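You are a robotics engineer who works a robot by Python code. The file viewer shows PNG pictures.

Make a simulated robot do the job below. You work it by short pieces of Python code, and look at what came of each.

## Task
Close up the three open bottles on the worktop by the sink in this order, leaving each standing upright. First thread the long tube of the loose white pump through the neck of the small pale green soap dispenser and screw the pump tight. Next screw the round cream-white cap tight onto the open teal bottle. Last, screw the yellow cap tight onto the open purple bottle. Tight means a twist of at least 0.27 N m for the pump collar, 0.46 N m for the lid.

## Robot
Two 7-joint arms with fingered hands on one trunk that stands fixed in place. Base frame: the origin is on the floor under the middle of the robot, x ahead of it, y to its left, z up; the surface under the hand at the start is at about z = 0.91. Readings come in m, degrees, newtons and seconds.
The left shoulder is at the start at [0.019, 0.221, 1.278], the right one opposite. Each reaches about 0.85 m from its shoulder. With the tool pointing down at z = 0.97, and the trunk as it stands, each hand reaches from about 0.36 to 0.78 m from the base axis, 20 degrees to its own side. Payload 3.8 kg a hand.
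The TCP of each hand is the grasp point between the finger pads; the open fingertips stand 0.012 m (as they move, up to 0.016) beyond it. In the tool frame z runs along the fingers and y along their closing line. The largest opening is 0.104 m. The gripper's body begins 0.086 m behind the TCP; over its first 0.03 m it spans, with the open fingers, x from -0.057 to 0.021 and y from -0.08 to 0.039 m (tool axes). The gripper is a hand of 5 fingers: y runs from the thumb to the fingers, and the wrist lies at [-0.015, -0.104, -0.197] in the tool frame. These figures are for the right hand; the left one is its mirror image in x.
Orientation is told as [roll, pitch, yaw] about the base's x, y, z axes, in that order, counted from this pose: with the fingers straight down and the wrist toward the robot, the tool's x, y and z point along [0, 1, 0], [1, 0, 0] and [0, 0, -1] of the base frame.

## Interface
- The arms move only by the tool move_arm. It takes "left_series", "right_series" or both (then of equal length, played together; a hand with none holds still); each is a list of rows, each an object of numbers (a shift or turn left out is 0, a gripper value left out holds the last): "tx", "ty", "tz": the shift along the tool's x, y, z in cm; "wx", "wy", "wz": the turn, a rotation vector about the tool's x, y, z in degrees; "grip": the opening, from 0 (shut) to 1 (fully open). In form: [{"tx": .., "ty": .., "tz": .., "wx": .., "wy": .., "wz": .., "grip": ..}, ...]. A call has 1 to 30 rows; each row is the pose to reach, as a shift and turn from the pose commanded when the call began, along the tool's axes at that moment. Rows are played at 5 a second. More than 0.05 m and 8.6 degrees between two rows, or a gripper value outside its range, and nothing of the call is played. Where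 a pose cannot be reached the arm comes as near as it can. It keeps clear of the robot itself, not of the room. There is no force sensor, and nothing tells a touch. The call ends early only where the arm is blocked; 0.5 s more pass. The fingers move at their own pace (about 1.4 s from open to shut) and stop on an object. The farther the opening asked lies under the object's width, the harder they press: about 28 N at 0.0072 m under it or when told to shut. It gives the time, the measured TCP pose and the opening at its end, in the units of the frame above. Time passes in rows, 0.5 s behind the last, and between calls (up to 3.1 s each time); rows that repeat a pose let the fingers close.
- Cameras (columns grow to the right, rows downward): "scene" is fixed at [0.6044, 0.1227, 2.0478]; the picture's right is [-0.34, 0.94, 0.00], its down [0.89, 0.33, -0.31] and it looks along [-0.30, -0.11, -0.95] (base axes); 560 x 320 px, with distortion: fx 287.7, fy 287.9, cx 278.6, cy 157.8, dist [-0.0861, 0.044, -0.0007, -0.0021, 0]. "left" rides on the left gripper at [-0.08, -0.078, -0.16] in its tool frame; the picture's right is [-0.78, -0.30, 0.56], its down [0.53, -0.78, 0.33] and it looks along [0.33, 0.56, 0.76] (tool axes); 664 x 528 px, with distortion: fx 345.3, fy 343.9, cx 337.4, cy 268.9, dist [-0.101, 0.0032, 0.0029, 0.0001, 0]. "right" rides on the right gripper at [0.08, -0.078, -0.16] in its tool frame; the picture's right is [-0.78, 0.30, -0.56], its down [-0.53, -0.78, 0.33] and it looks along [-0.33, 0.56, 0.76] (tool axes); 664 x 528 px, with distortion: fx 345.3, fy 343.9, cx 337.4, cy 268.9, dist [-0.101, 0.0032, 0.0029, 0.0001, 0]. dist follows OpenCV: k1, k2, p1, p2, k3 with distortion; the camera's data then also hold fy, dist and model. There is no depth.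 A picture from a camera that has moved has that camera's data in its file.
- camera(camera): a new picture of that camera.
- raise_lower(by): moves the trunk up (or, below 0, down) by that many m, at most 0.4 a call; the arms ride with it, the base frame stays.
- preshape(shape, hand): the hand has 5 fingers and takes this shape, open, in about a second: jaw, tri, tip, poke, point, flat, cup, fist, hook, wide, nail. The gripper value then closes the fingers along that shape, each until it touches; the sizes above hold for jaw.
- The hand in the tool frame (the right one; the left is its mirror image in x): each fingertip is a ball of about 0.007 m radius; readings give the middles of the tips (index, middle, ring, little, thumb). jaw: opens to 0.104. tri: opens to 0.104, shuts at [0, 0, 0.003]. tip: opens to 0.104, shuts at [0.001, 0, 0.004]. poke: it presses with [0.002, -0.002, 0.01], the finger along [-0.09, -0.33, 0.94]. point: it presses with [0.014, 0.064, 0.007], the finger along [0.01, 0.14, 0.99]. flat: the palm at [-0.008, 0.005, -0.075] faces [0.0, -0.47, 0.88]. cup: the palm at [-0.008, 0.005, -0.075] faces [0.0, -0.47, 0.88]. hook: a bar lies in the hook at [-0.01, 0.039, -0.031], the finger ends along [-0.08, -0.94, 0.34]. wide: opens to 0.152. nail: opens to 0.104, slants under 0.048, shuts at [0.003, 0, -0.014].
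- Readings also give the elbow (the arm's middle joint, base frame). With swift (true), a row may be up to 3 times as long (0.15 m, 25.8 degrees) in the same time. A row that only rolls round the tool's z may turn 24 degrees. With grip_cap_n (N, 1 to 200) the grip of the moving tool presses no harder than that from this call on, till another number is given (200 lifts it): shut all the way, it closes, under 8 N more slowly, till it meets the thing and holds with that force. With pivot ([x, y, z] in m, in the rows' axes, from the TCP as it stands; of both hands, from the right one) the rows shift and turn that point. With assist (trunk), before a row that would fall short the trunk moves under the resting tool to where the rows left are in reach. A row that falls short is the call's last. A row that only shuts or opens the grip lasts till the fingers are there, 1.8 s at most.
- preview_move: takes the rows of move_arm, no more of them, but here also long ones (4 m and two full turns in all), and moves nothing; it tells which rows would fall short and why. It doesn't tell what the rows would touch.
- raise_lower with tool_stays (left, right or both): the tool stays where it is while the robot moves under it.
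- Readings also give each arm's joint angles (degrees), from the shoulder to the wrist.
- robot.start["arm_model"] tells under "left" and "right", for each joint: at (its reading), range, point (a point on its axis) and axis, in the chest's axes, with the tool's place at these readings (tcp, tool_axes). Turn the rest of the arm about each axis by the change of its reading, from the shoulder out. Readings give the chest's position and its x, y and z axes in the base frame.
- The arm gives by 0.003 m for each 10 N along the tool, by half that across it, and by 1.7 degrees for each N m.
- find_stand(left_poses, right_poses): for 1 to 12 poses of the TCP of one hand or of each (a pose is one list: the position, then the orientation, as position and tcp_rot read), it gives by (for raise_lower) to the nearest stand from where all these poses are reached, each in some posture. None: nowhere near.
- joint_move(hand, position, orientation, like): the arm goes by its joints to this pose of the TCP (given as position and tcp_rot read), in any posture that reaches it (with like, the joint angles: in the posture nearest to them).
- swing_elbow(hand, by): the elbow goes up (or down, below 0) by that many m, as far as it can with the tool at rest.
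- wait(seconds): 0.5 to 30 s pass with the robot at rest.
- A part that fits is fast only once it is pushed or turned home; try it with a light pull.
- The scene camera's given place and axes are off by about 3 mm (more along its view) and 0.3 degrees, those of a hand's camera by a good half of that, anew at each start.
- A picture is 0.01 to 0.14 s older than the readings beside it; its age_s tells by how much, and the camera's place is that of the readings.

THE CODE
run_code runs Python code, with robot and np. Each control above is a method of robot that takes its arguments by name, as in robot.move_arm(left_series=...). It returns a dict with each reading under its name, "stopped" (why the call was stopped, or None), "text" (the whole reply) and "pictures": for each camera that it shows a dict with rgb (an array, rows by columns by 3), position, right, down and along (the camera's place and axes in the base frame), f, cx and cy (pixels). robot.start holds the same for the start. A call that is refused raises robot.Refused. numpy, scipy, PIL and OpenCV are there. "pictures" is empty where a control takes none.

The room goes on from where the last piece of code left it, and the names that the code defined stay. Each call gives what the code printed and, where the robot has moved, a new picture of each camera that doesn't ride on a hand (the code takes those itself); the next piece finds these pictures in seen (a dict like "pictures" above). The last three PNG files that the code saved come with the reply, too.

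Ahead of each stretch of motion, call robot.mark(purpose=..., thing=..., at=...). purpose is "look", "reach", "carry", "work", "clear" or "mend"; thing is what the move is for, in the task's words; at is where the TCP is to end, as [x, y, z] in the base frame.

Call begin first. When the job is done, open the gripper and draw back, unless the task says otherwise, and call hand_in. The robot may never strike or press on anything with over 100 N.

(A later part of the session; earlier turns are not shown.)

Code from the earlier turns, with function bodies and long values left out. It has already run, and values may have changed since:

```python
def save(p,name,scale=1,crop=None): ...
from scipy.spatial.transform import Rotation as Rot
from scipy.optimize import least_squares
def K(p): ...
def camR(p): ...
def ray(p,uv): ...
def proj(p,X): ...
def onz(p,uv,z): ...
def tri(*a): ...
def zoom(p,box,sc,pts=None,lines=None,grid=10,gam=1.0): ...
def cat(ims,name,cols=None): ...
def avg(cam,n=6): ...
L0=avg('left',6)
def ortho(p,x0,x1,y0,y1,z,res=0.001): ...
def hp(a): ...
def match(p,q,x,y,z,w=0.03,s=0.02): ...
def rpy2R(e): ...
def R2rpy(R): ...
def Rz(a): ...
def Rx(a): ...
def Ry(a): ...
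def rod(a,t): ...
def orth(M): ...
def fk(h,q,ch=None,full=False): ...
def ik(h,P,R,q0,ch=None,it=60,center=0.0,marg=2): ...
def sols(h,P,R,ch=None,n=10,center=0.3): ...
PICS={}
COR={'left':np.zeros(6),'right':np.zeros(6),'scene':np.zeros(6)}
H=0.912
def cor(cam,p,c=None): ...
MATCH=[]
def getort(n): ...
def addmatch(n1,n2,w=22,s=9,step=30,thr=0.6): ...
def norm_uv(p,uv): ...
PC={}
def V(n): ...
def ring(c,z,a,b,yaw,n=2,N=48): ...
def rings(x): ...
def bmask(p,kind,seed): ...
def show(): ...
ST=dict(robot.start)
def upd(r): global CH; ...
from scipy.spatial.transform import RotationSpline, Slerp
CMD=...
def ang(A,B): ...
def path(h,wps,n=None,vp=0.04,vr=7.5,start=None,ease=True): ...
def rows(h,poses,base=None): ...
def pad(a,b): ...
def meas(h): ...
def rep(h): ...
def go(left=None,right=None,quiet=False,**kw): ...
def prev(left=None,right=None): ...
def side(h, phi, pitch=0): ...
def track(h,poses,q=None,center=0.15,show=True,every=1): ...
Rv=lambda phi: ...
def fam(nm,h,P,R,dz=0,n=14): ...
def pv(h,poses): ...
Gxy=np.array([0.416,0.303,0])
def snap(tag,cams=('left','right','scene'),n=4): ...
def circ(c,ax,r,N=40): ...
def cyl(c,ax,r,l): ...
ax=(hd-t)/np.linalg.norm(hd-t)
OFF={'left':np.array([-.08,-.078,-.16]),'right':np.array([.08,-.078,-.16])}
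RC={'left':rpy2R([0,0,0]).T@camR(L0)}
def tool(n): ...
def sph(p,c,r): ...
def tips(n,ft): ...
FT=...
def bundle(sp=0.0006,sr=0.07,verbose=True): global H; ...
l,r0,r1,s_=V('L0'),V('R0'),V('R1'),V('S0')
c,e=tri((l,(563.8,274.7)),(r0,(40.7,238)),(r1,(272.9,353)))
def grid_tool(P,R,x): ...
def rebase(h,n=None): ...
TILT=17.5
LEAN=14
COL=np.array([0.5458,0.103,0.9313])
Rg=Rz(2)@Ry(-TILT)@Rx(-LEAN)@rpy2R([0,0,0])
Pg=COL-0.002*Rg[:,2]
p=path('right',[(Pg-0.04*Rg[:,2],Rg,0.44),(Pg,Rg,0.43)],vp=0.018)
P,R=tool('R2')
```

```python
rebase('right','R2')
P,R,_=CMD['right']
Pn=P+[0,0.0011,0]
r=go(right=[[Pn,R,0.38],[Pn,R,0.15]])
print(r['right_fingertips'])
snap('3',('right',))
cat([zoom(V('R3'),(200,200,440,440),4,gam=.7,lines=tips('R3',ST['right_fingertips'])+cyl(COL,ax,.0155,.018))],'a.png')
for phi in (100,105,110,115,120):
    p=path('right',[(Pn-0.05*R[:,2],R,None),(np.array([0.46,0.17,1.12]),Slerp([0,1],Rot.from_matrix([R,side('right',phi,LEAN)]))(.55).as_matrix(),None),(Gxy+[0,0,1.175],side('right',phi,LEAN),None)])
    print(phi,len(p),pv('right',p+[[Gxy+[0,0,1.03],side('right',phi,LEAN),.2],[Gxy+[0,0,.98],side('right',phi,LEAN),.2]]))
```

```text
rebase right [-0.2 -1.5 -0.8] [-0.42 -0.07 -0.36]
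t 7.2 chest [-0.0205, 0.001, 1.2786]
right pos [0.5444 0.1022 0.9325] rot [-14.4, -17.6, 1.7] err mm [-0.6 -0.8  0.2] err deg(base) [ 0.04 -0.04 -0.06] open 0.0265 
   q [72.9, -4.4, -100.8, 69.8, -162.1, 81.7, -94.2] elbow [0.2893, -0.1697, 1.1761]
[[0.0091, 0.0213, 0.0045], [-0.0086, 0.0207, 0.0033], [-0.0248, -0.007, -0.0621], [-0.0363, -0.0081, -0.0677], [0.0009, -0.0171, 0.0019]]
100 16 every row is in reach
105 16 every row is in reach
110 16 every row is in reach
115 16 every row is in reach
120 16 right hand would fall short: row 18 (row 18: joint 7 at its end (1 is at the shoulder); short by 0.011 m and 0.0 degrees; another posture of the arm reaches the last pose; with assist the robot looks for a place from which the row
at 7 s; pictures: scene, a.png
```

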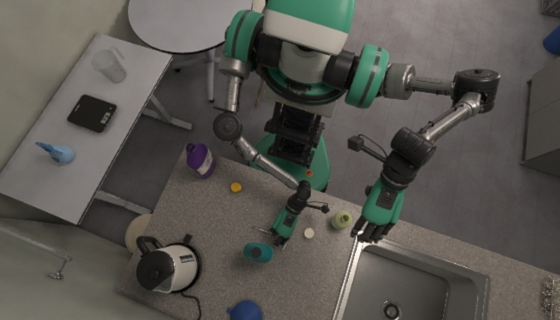

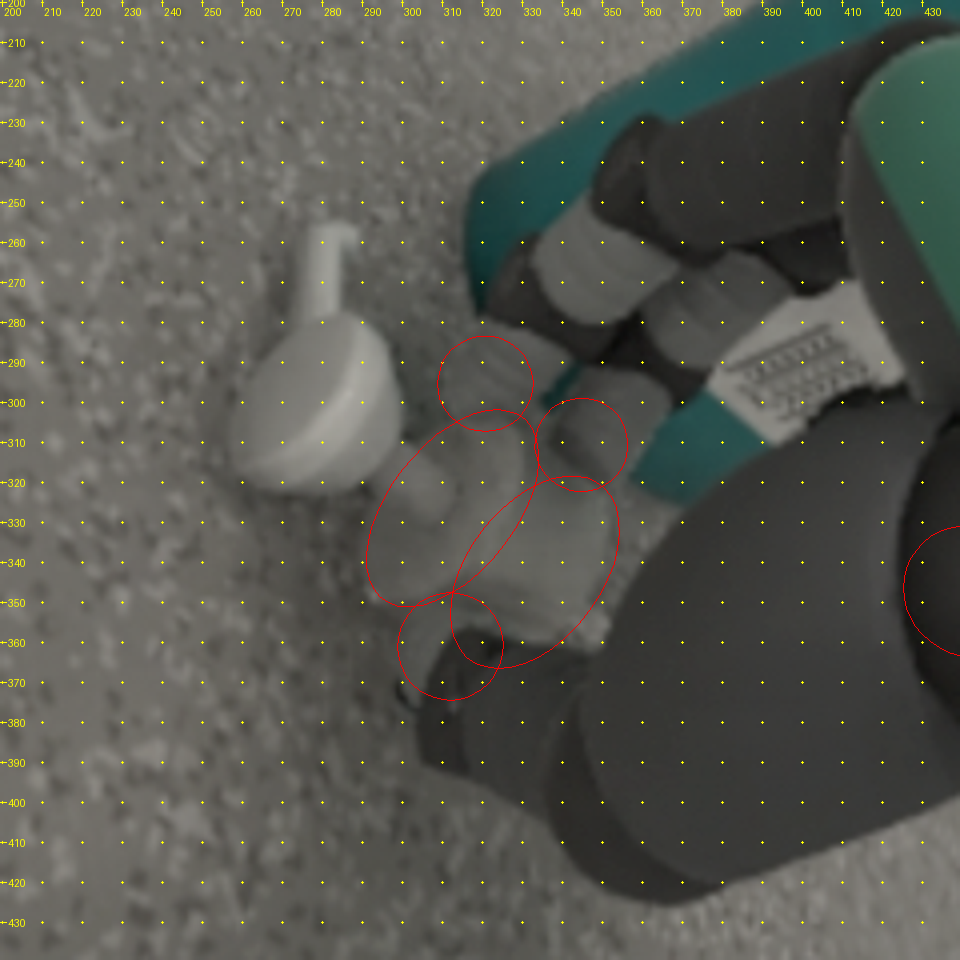

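```python
def pv2(lp,rp):
    lp,rp=pad(lp,rp)
    try: return robot.preview_move(left_series=rows('left',lp),right_series=rows('right',rp))['text'].split('\nleft fingertips')[0].split('\nright fingertips')[0][:420]
    except robot.Refused as e: return 'refused '+str(e)
Gxy=np.array([0.4172,0.304,0])
top=lambda y: rpy2R([0,0,y])
phi=110
rp=[[Pn-0.05*R[:,2],R,.15],[Gxy+[0,0,1.175],side('right',phi,LEAN),.15],[Gxy+[0,0,1.03],side('right',phi,LEAN),.15],[Gxy+[0,0,.978],side('right',phi,LEAN),.6]]
for y0 in (120,105,90,75,60):
    W=[np.array([0.42,0.46,1.14]),top(0),.6]
    lp=[W,W,W,W,[Gxy+[0,0,1.11],top(y0),.6]]+[[Gxy+[0,0,1.03],top(y),.3] for y in range(y0,-151,-15)]
    print(y0,[f'{k+6}:{y}' for k,y in enumerate(range(y0,-151,-15))][-5:],pv2(lp,rp))
```

```text
120 ['20:-90', '21:-105', '22:-120', '23:-135', '24:-150'] every row is in reach
105 ['19:-90', '20:-105', '21:-120', '22:-135', '23:-150'] every row is in reach
90 ['18:-90', '19:-105', '20:-120', '21:-135', '22:-150'] every row is in reach
75 ['17:-90', '18:-105', '19:-120', '20:-135', '21:-150'] every row is in reach
60 ['16:-90', '17:-105', '18:-120', '19:-135', '20:-150'] every row is in reach
at 7 s; pictures: scene
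```

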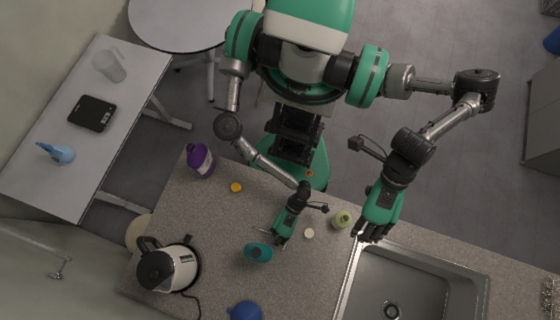

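```python
P,R=tool('R3')
a_t=R.T@ax; c_t=R.T@(np.array([0.5455,0.1031,0.931])-P); print(a_t,c_t)
def upright(R,a_t):
    a=R@a_t;v=np.cross(a,[0,0,1.]);s=np.linalg.norm(v)
    return Rot.from_rotvec(v/s*np.arcsin(s)).as_matrix()@R
Rup=upright(side('right',110,LEAN),a_t)
Pc,Rc,_=CMD['right']
sl=Slerp([0,1],Rot.from_matrix([Rc,Rup]))
pr=path('right',[(Pc-0.035*Rc[:,2],sl(.02).as_matrix(),None),(np.array([0.485,0.17,1.11]),sl(.5).as_matrix(),None),(np.array([0.435,0.25,1.17]),sl(.88).as_matrix(),None),(Gxy+[0,0,1.172]-Rup@c_t,Rup,None)],n=21)
for P_,R_,g in pr: print((P_+R_@(c_t-0.106*a_t)).round(3),'tcp',P_.round(3),'cam',(P_+R_@OFF['right']).round(3))
pl=path('left',[(np.array([0.445,0.39,1.27]),top(-5),0.8),(np.array([0.44,0.44,1.115]),top(-10),0.6)],n=16)
print(pv2(pl,pr))
```

```text
[ 0.97   -0.0033 -0.2429] [ 0.0002 -0.0003  0.0033]
[0.545 0.    0.942] tcp [0.54  0.106 0.946] cam [0.422 0.218 1.053]
[0.538 0.007 0.962] tcp [0.533 0.113 0.97 ] cam [0.414 0.219 1.083]
[0.534 0.015 0.974] tcp [0.526 0.119 0.99 ] cam [0.409 0.213 1.115]
[0.531 0.022 0.984] tcp [0.52  0.126 1.01 ] cam [0.404 0.205 1.144]
[0.527 0.031 0.994] tcp [0.515 0.131 1.028] cam [0.401 0.197 1.172]
[0.524 0.04  1.003] tcp [0.51  0.137 1.045] cam [0.399 0.188 1.197]
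[0.52  0.051 1.011] tcp [0.505 0.144 1.061] cam [0.397 0.179 1.22 ]
[0.516 0.062 1.018] tcp [0.5   0.15  1.076] cam [0.396 0.17  1.24 ]
[0.511 0.074 1.024] tcp [0.495 0.157 1.089] cam [0.395 0.161 1.257]
[0.505 0.088 1.03 ] tcp [0.489 0.164 1.102] cam [0.395 0.152 1.272]
[0.499 0.102 1.035] tcp [0.483 0.172 1.113] cam [0.394 0.144 1.285]
[0.492 0.118 1.04 ] tcp [0.477 0.181 1.124] cam [0.393 0.137 1.295]
[0.484 0.135 1.046] tcp [0.47  0.19  1.135] cam [0.393 0.13  1.304]
[0.476 0.152 1.051] tcp [0.463 0.2   1.146] cam [0.392 0.125 1.311]
[0.467 0.172 1.057] tcp [0.455 0.212 1.155] cam [0.392 0.121 1.316]
[0.458 0.192 1.061] tcp [0.448 0.224 1.162] cam [0.392 0.119 1.317]
[0.448 0.214 1.064] tcp [0.441 0.238 1.168] cam [0.392 0.119 1.315]
[0.438 0.239 1.065] tcp [0.434 0.253 1.17 ] cam [0.392 0.122 1.309]
[0.428 0.269 1.065] tcp [0.426 0.275 1.172] cam [0.392 0.132 1.3  ]
[0.421 0.292 1.066] tcp [0.421 0.292 1.172] cam [0.392 0.142 1.293]
[0.417 0.304 1.066] tcp [0.419 0.301 1.173] cam [0.392 0.147 1.289]
every row is in reach
at 7 s; pictures: scene
```

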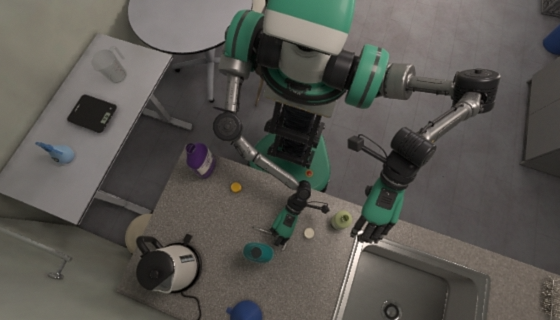

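```python
robot.mark(purpose='carry',thing='white pump',at=[0.419,0.301,1.03])
r=go(left=pl,right=pr); print(r['right_fingertips'])
snap('4')
save(V('R4'),'r.png',1.5);save(V('L4'),'l.png',1.5)
```

```text
t 11.9 chest [-0.0197, 0.0001, 1.2774]
left pos [0.4394 0.4416 1.1146] rot [-0.2, 0.1, -9.8] err mm [-0.6  1.6 -0.4] err deg(base) [-0.18  0.13  0.2 ] open 0.0618 
   q [-15.5, 75.8, 32.6, 109.0, 80.5, -71.2, 1.8] elbow [0.0256, 0.5109, 1.2145]
right pos [0.4183 0.2993 1.1741] rot [76.3, 0.2, 20.3] err mm [-0.3 -1.7  1.5] err deg(base) [0.33 0.13 0.3 ] open 0.0253 
   q [65.1, 6.9, -73.3, 90.1, -126.6, 23.2, -88.8] elbow [0.2853, -0.2296, 1.1526]
[[0.0076, 0.0207, 0.0034], [-0.0087, 0.0198, 0.0026], [-0.0248, -0.0041, -0.066], [-0.0372, -0.0049, -0.0711], [-0.0003, -0.0187, 0.0017]]
at 12 s; pictures: scene, r.png, l.png
```

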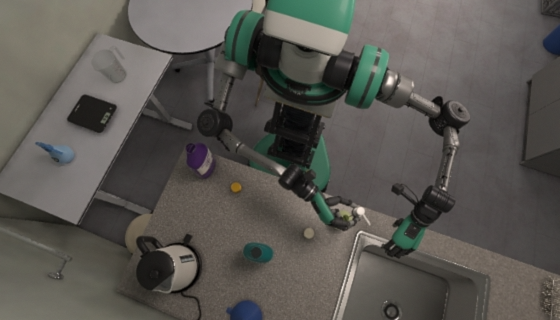

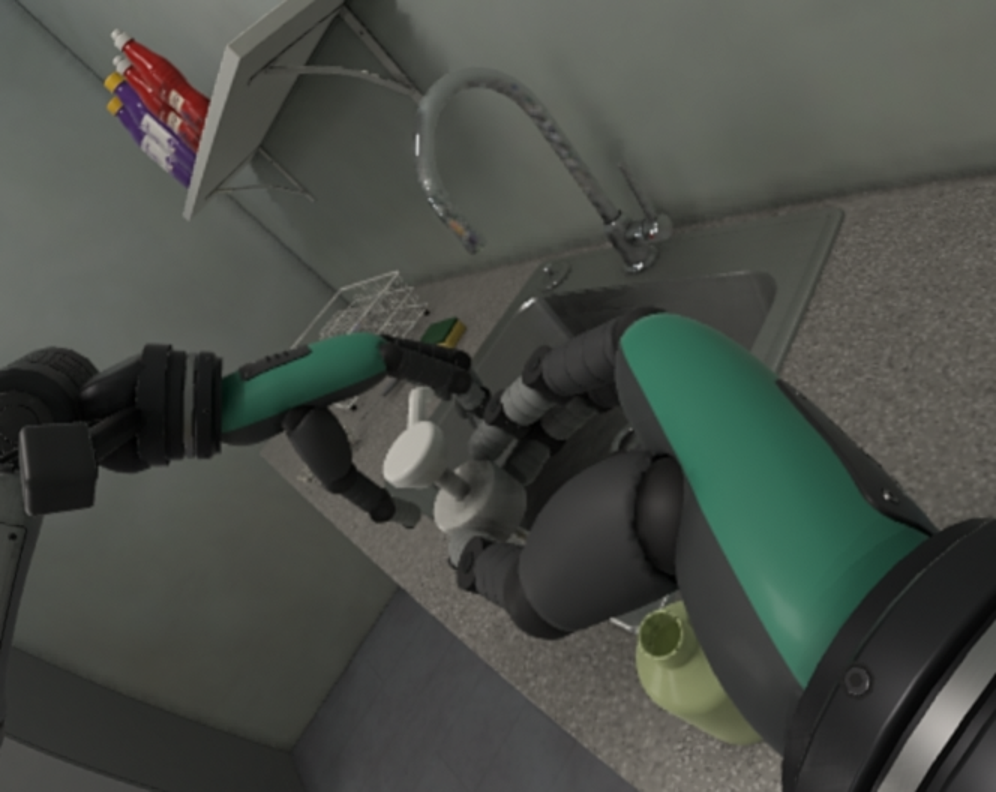

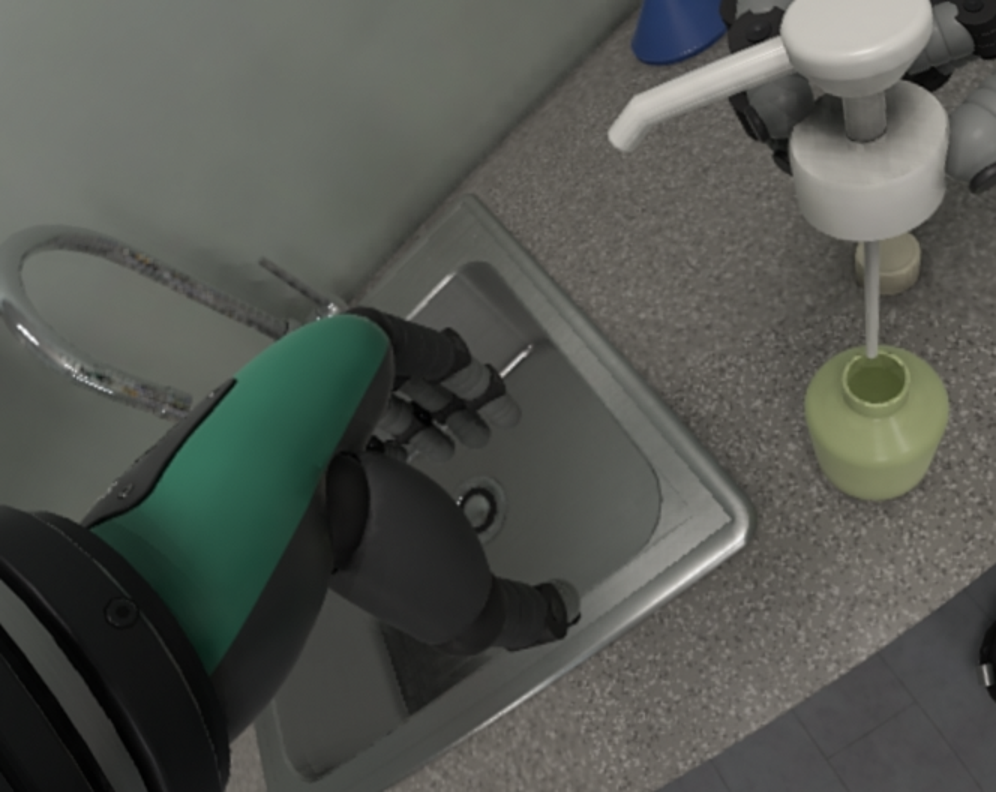

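```python
print(addmatch('L4','L0',step=20),addmatch('L4','S0',step=20),addmatch('L4','R1',step=20),addmatch('R4','L0',step=20),addmatch('R4','S0',step=20),addmatch('R2','R1',step=20),addmatch('R2','L0',step=20))
cat([zoom(V('L4'),(530,210,640,335),8,gam=.9),zoom(V('R4'),(410,390,500,490),9,gam=.8)],'a.png')
cat([zoom(V('L4'),(500,0,660,175),6,gam=1),zoom(V('R4'),(245,245,375,395),7,gam=.8)],'b.png')
cat([zoom(V('L4'),(270,210,400,440),5,gam=.6,lines=tips('L4',ST['left_fingertips'])),zoom(V('R4'),(200,210,330,370),7,gam=.6,lines=[sph(V('R4'),tool('L4')[0]+tool('L4')[1]@np.array(t),.007) for t in ST['left_fingertips']])],'c.png')
```

```text
98 79 61 46 24 75 75
at 12 s; pictures: a.png, b.png, c.png
```

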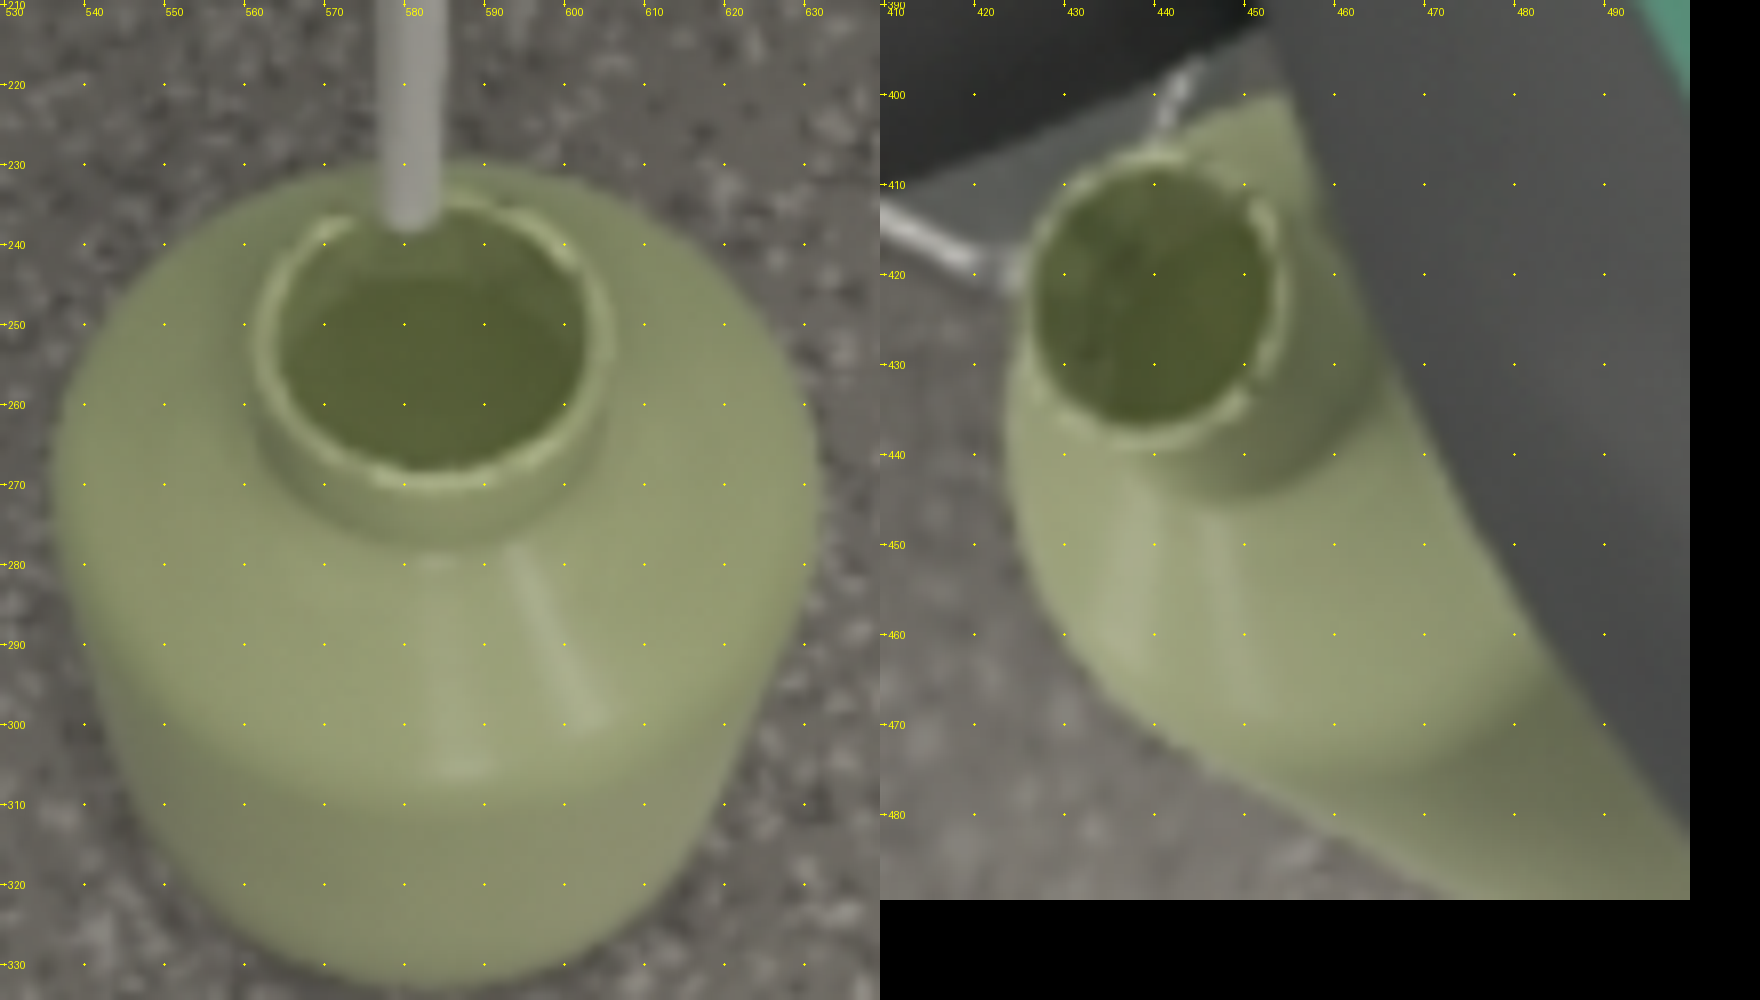

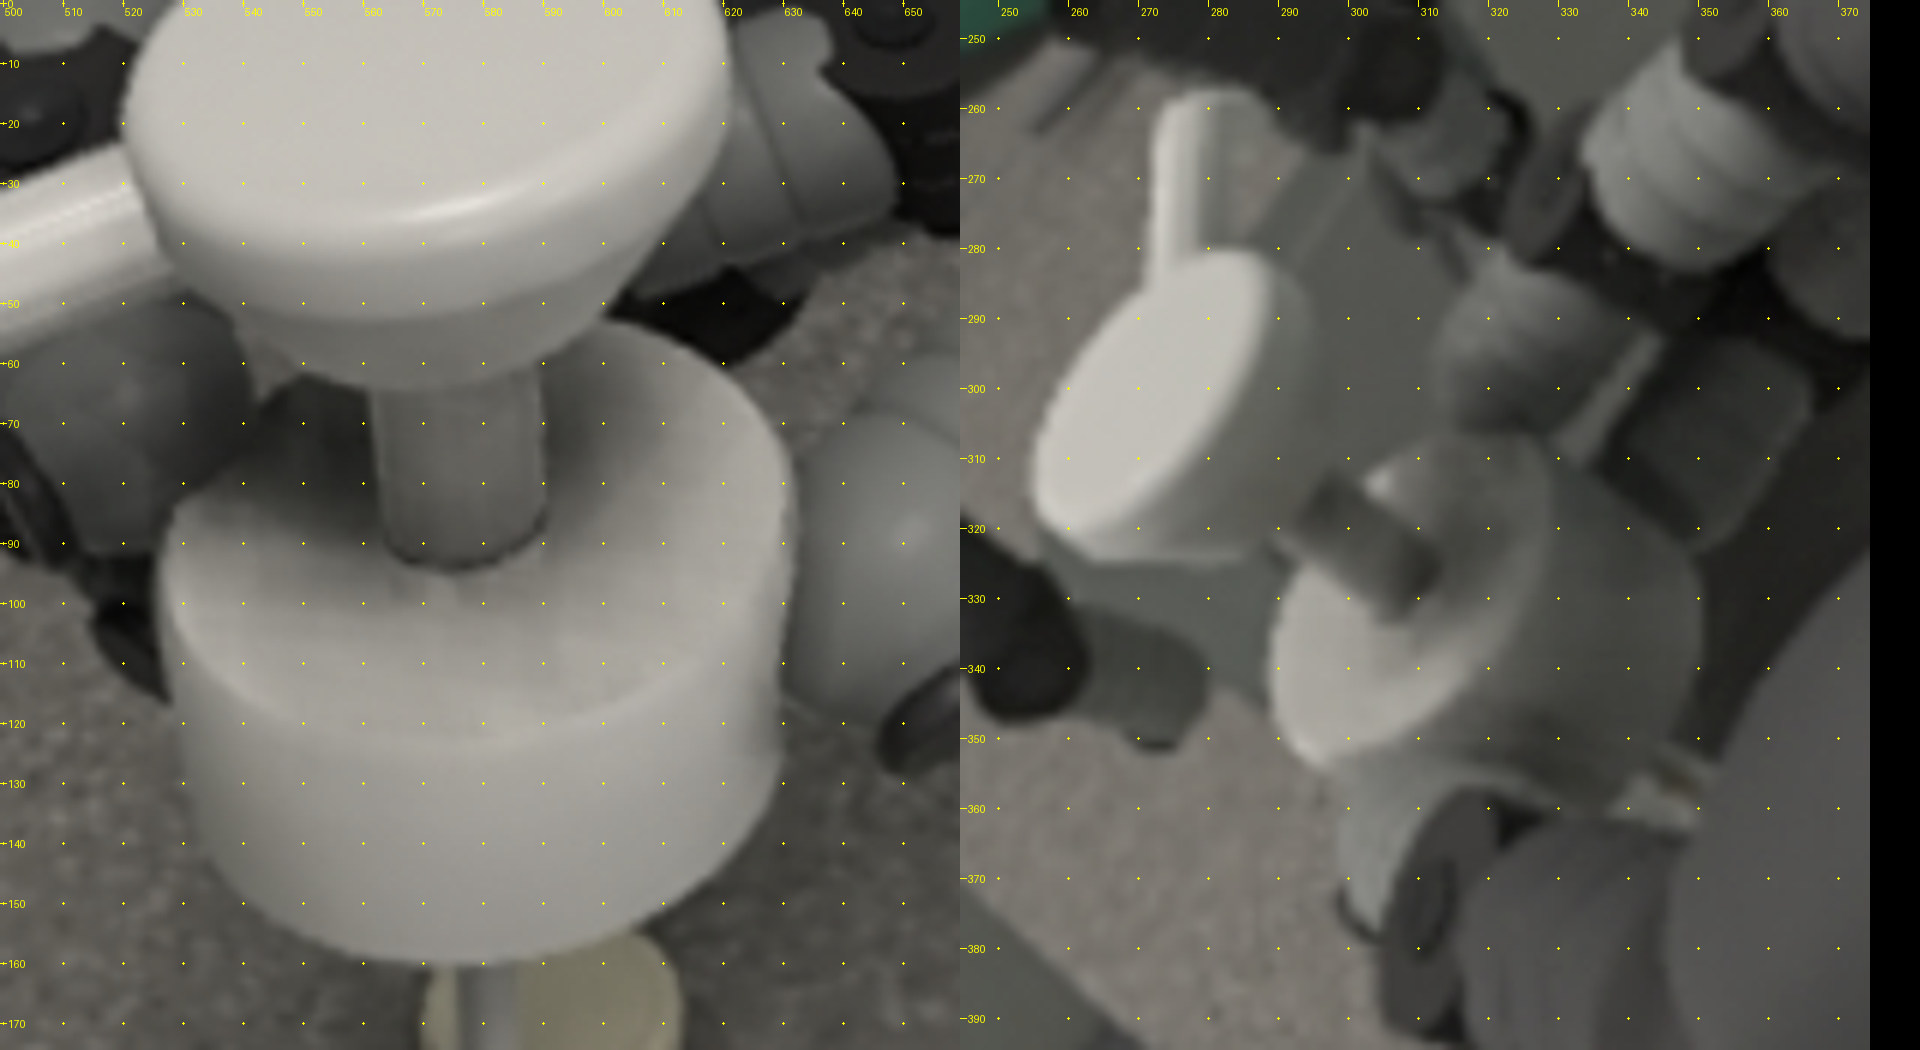

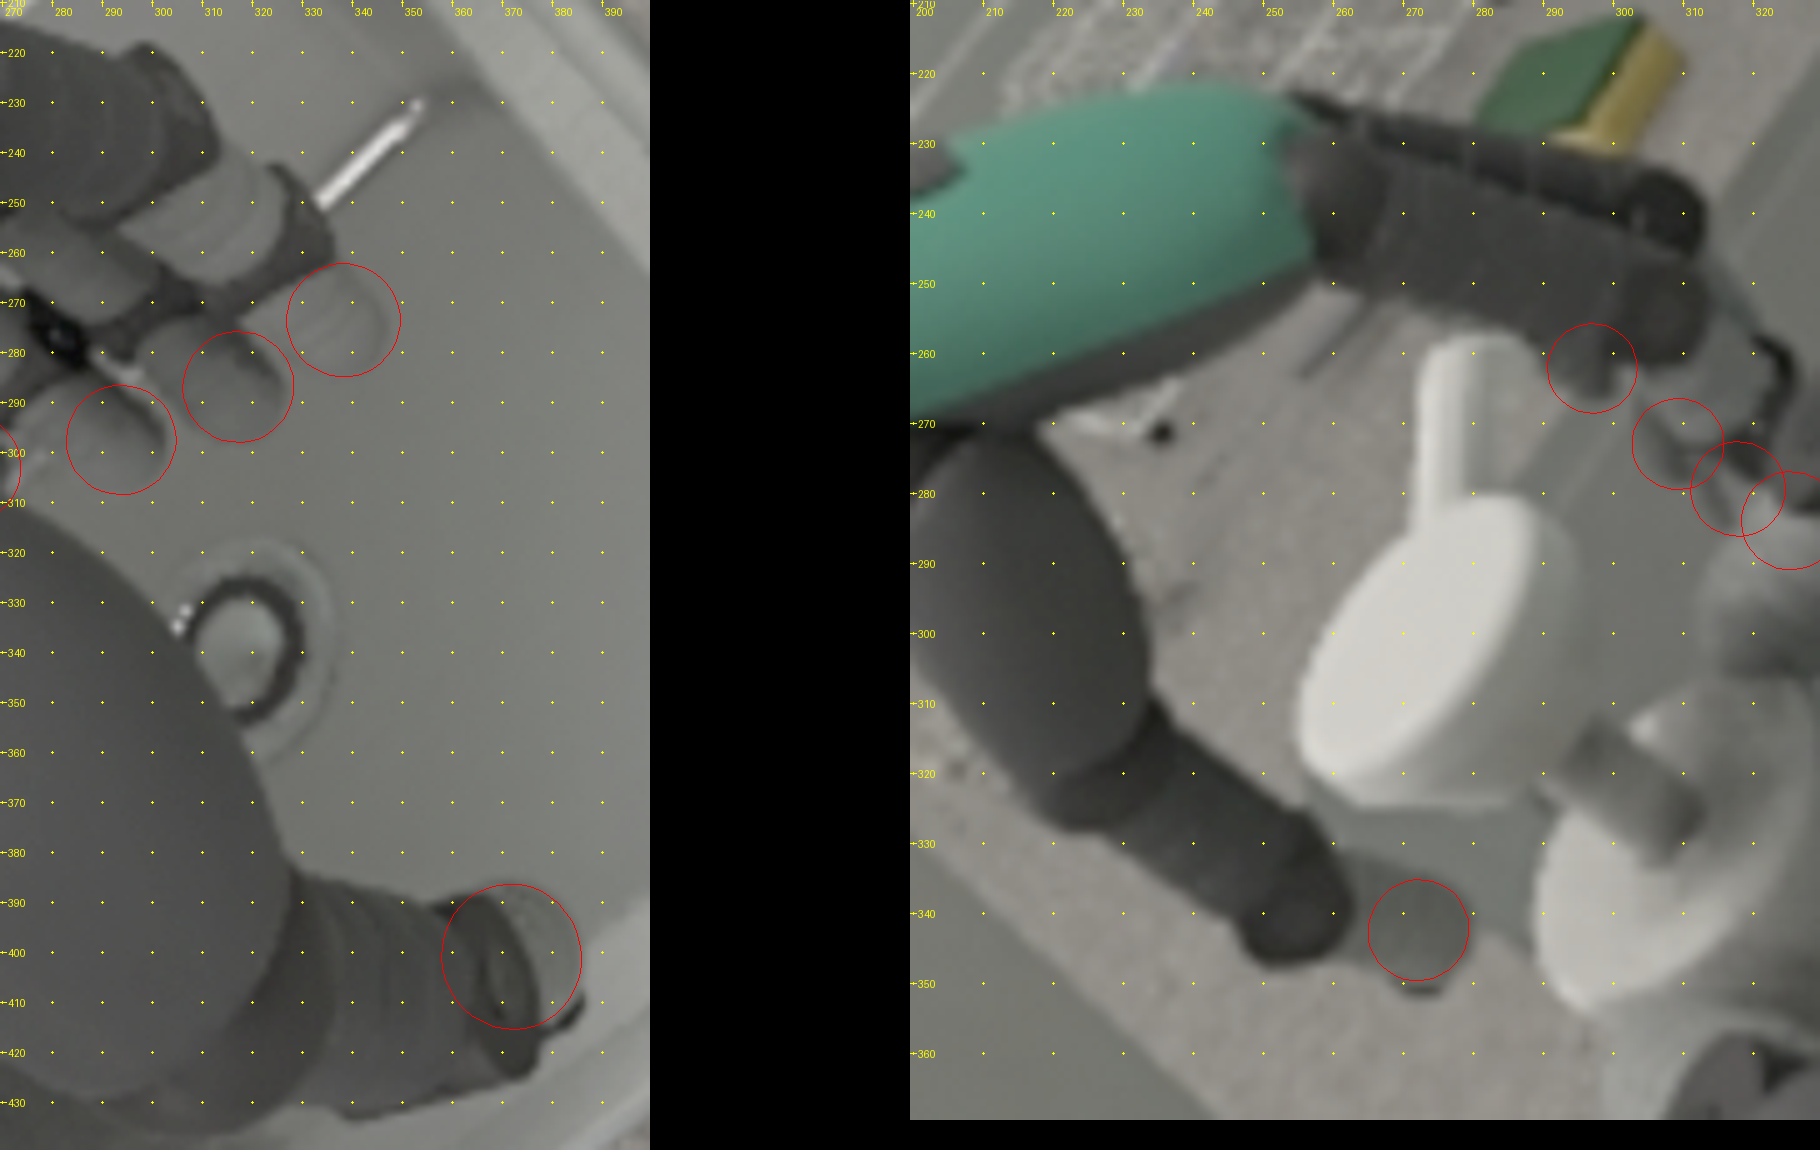

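```python
bundle()
def cres(obs,c,axv,r):
    out=[]
    for n,uvs in obs:
        p=V(n); cu=proj(p,circ(c,axv,r,180))
        for uv in uvs:
            d=cu-np.array(uv);k=np.argmin((d*d).sum(1)[:-1]);t=cu[k+1]-cu[k-1 if k else -2];t/=np.linalg.norm(t)
            out.append(d[k,0]*t[1]-d[k,1]*t[0])
    return np.array(out)
def fitcirc(obs,c0,r0,z=None):
    f=lambda x:np.r_[cres(obs,x[:3],[0,0,1],x[3]),[] if z is None else [(x[2]-z)/.0002]]
    s=least_squares(f,np.r_[c0,r0],x_scale=.001,diff_step=None);return s.x,np.abs(s.fun).mean().round(2)
neckobs=[('L4',[(562.5,253),(585,234.3),(604.7,251),(583,270),(571,237.7),(597,238.5),(570,266.5),(596,266)]),('R4',[(425.3,422),(440,407),(454.3,421),(438.5,438.3),(450,434),(431,411),(451.5,412.5),(429,434.5)])]
x,e=fitcirc(neckobs,[.417,.304,1.035],.012);print('neck',x,e);NG=x[:3]
print('neck base',fitcirc([('L4',[(562,263),(568,272),(583,278.3),(597,274),(604,265)]),('R4',[(440,442),(448,445.5),(457,443),(464,435)])],[.417,.304,1.02],.012))
print('shoulder',fitcirc([('L4',[(536,268),(632.3,270),(560,234.5),(610,235.5),(584,229.5)]),('R4',[(423.3,438),(428,459),(436,468)])],[.417,.304,1.0],.031))
topo=[('L4',[(526,97),(631.5,82),(575,124),(545,118),(610,114),(615,59)]),('R4',[(289,342),(294,353),(321,306),(328.5,315),(315,342)])]
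boto=[('L4',[(533,138),(550,154.5),(577,160.3),(605,154),(622,140)]),('R4',[(350.5,335),(347,323),(345,350)])]
def fp(x,show=False):
    c=x[:3];a=np.array([x[3],x[4],1]);a/=np.linalg.norm(a);r,l=x[5:7]
    o=[cres(topo,c+a*l/2,a,r),cres(boto,c-a*l/2,a,r),2*(proj(V('L4'),c-a*x[7])[0]-(580.7,235.5)),proj(V('R4'),c+a*x[8])[0]-(271.5,300.5),proj(V('L4'),c+a*x[9])[0]-(576.5,84),proj(V('R4'),c+a*x[9])[0]-(307,327),[(x[7]-.1055)/.001,(x[8]-.039)/.002]]
    return np.concatenate(o)
s=least_squares(fp,[.417,.304,1.172,0,0,.015,.018,.105,.039,.009],x_scale=[.001]*3+[.01]*2+[.001]*5);print(s.x,np.abs(s.fun).mean())
cp=s.x[:3];ap=np.array([s.x[3],s.x[4],1]);ap/=np.linalg.norm(ap);print('tilt',np.degrees(ap[:2]),'tip',cp-ap*s.x[7])
print('nozzle',tri((V('L4'),(412,92)),(V('R4'),(286,261))))
print('faucet tip',tri((V('L4'),(125,270)),(V('R4'),(317,165))),'top',tri((V('L4'),(40,157)),(V('R4'),(315,51))))
ln=cyl(cp,ap,s.x[5],s.x[6])+[np.array([cp-ap*s.x[7],cp+ap*s.x[8]]),circ(NG,[0,0,1],x[3])]
cat([zoom(V('L4'),(500,0,660,290),4,lines=ln),zoom(V('R4'),(245,245,470,450),5,gam=.8,lines=ln)],'a.png')
```

```text
left [-0.6  0.8  2.2] [ 0.01 -0.01 -0.11] sd [0.5 0.6 0.8] [0.1  0.1  0.09]
right [ 2.9 -0.8  2.8] [-0.16 -0.06 -0.16] sd [0.4 0.5 0.8] [0.11 0.09 0.06]
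scene [0.1 0.9 1.7] [-0.11  0.04  0.13] sd [2.7 2.6 2.1] [0.15 0.13 0.11]
   L0 [ 0.03 -0.2   0.16] [ 0.02 -0.01 -0.03]
   L4 [ 0.09 -0.03 -0.03] [0.   0.01 0.  ]
   R0 [0.23 0.3  0.08] [-0.05  0.03 -0.01]
   R1 [-0.16  0.46  0.14] [-0.05 -0.01 -0.  ]
   R2 [ 0.08 -0.33 -0.21] [0.04 0.   0.01]
   R4 [-0.39 -0.23  0.3 ] [ 0.02 -0.06 -0.02]
H 0.9108 0.0009 med res mm 0.034932288761307946
neck [0.4178 0.304  1.028  0.0125] 0.2
neck base (array([0.4183, 0.3032, 1.0114, 0.0134]), np.float64(0.17))
shoulder (array([0.4175, 0.304 , 0.9956, 0.0318]), np.float64(0.23))
[ 0.4159  0.3089  1.1689 -0.0018  0.0058  0.0152  0.0189  0.1055  0.038   0.0102] 0.5799401853782918
tilt [-0.1006  0.335 ] tip [0.416  0.3083 1.0634]
nozzle (array([0.4462, 0.3465, 1.1962]), [0.0005, 0.0005])
faucet tip (array([0.6752, 0.6351, 1.1225]), [0.0017, 0.0017]) top (array([0.8067, 0.6242, 1.2419]), [0.0081, 0.0081])
at 12 s; pictures: none, as the robot has not moved
```

```python
P,R=tool('R4');print(P,'collar in tool',R.T@(cp-P),R.T@ap); print(s.fun.round(1))
cat([zoom(V('L4'),(500,0,660,290),4,lines=ln+[sph(V('L4'),P+R@np.array(t),.007) for t in np.array(ST['right_fingertips'])[[0,1,4]]]),zoom(V('R4'),(245,245,470,450),5,gam=.8,lines=ln+tips('R4',ST['right_fingertips']))],'d.png')
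```

```text
[0.4184 0.2992 1.1726] collar in tool [-0.0012  0.001   0.0106] [ 0.9728 -0.0055 -0.2317]
[-0.2  0.4  0.  -1.6  0.8 -1.3 -0.7  0.6 -0.3 -0.2 -1.6  1.2 -0.7 -0.3  0.6  0.6  0.5  1.9 -0.7 -0.2 -0.  -0.3  0.2 -0.  -0.3  0.1  0.8  0.  -0.5]
at 12 s; pictures: none, as the robot has not moved
```

View /workdir/runs/start0/d.png

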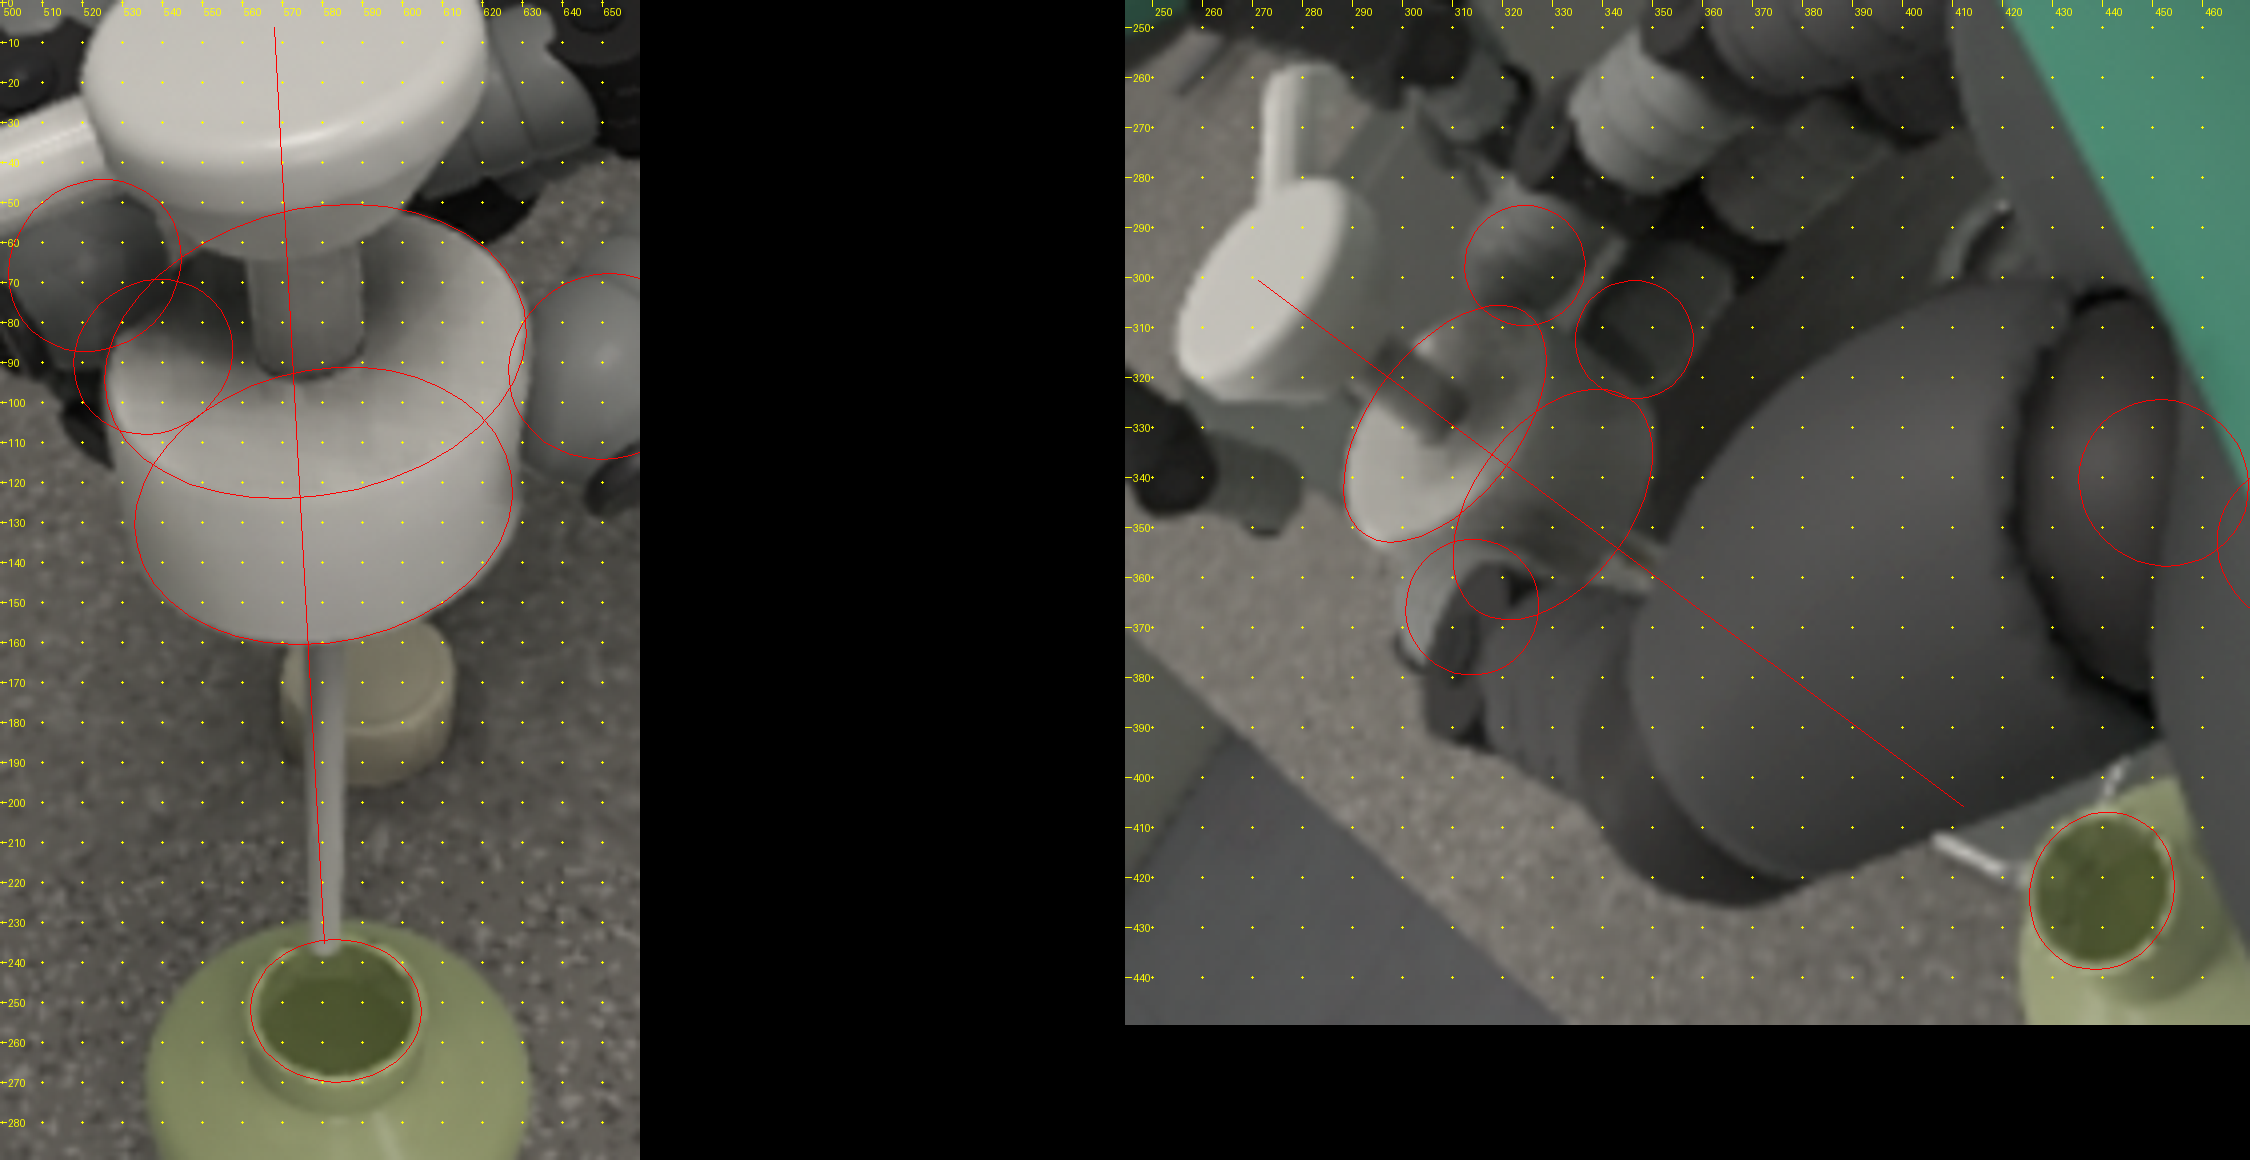

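```python
rebase('right','R4')
P,R=tool('R4');c_t=R.T@(cp-P);a_t=R.T@ap
Rup=upright(R,a_t)
tgt=lambda z: np.array([NG[0],NG[1],z])-Rup@c_t
pr=path('right',[(tgt(1.15),Rup,None),(tgt(1.11),Rup,None),(tgt(1.0415),Rup,None)],vp=0.014)
print(len(pr),pv('right',pr))
r=go(right=pr)
snap('5',('left','right'))
P,R=tool('R5');c5=P+R@c_t;a5=R@a_t;print(c5,np.degrees(a5[:2]))
ln=cyl(c5,a5,.0152,.0189)+[circ(NG,[0,0,1],.0135)]
cat([zoom(V('L5'),(530,170,640,300),8,lines=ln),zoom(V('R5'),(245,245,375,395),7,gam=.8,lines=ln)],'a.png')
```

```text
rebase right [-0.2 -1.8  0. ] [0.24 0.24 0.18]
11 every row is in reach
t 14.4 chest [-0.0196, 0.0001, 1.2774]
right pos [0.4196 0.2945 1.0452] rot [76.8, 0.2, 20.3] err mm [-0.7  0.3  0.1] err deg(base) [ 0.23 -0.04  0.12] open 0.0244 
   q [59.3, 7.2, -84.8, 80.0, -123.3, 5.9, -96.5] elbow [0.2699, -0.2289, 1.1211]
[0.4179 0.3038 1.0427] [ 0.012  -0.2302]
at 14 s; pictures: scene, a.png
```

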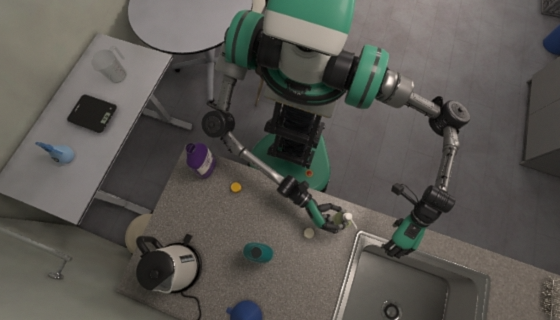

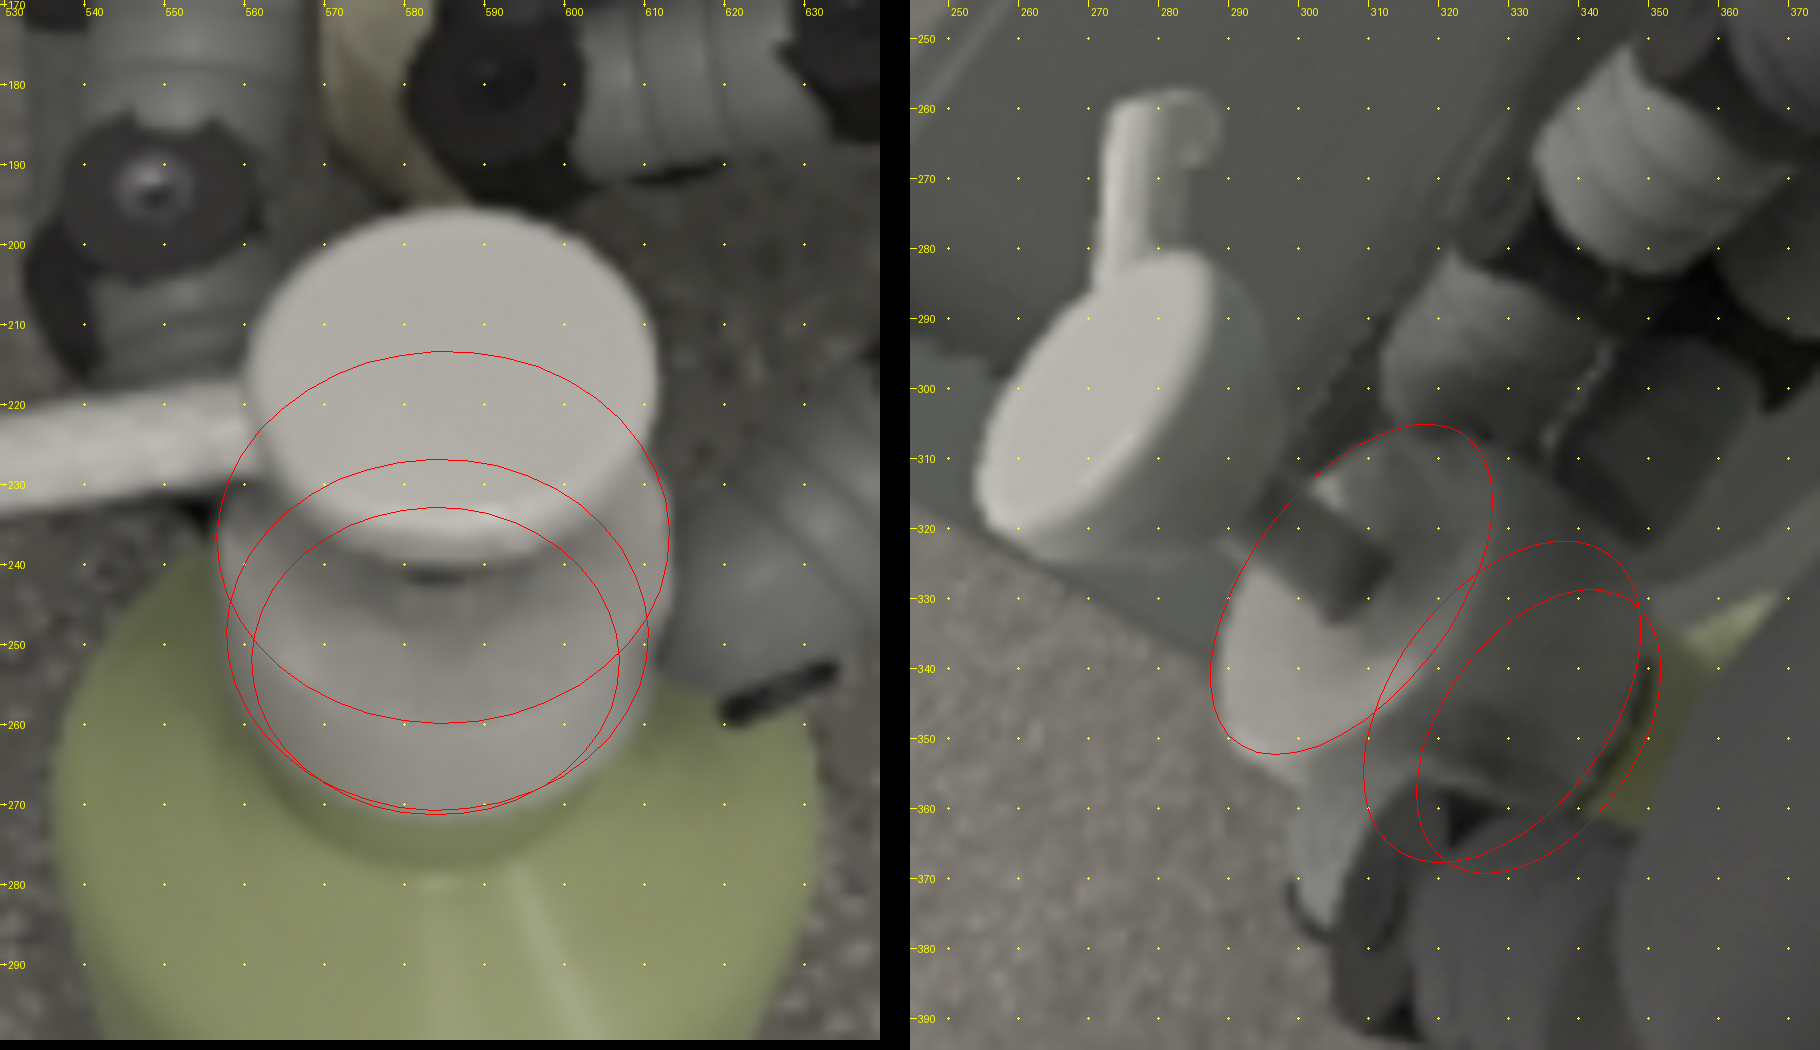

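```python
def toolnow(h):
    PICS['_']=(h,robot.camera(camera=h)['pictures'][h]); return tool('_')
def dev(h):
    P,R=toolnow(h);print(h,'cam-derived',P,'dev mm',np.round((P-CMD[h][0])*1000,2),'deg',np.round(np.degrees(Rot.from_matrix(R@CMD[h][1].T).as_rotvec()),2)); return P,R
rebase('right','R5')
P0,R0_,g=CMD['right']
r=go(right=[[P0-[0,0,d],R0_,g] for d in (.003,.006,.009,.012)])
dev('right')
snap('6',('left','right'))
P,R=tool('R6');c5=P+R@c_t;a5=R@a_t;print(c5,np.degrees(a5[:2]))
ln=cyl(c5,a5,.0152,.0189)
cat([zoom(V('L6'),(530,170,640,300),8,lines=ln),zoom(V('R6'),(245,245,375,395),7,gam=.8,lines=ln)],'a.png')
```

```text
rebase right [ 0.2 -0.2  1.2] [ 0.23  0.01 -0.04]
t 15.7 chest [-0.0196, 0.0001, 1.2774]
right pos [0.4205 0.2944 1.0332] rot [76.7, 0.3, 20.2] err mm [ 0.   0.4 -1.1] err deg(base) [-0.13  0.01  0.06] open 0.0244 
   q [59.7, 6.8, -86.9, 78.3, -122.4, 3.6, -96.7] elbow [0.2706, -0.2276, 1.1223]
right cam-derived [0.4233 0.2934 1.0344] dev mm [ 2.76 -0.67  0.08] deg [-0.09 -0.05  0.01]
[0.4207 0.3031 1.0308] [-0.0347 -0.1416]
at 16 s; pictures: scene, a.png
```

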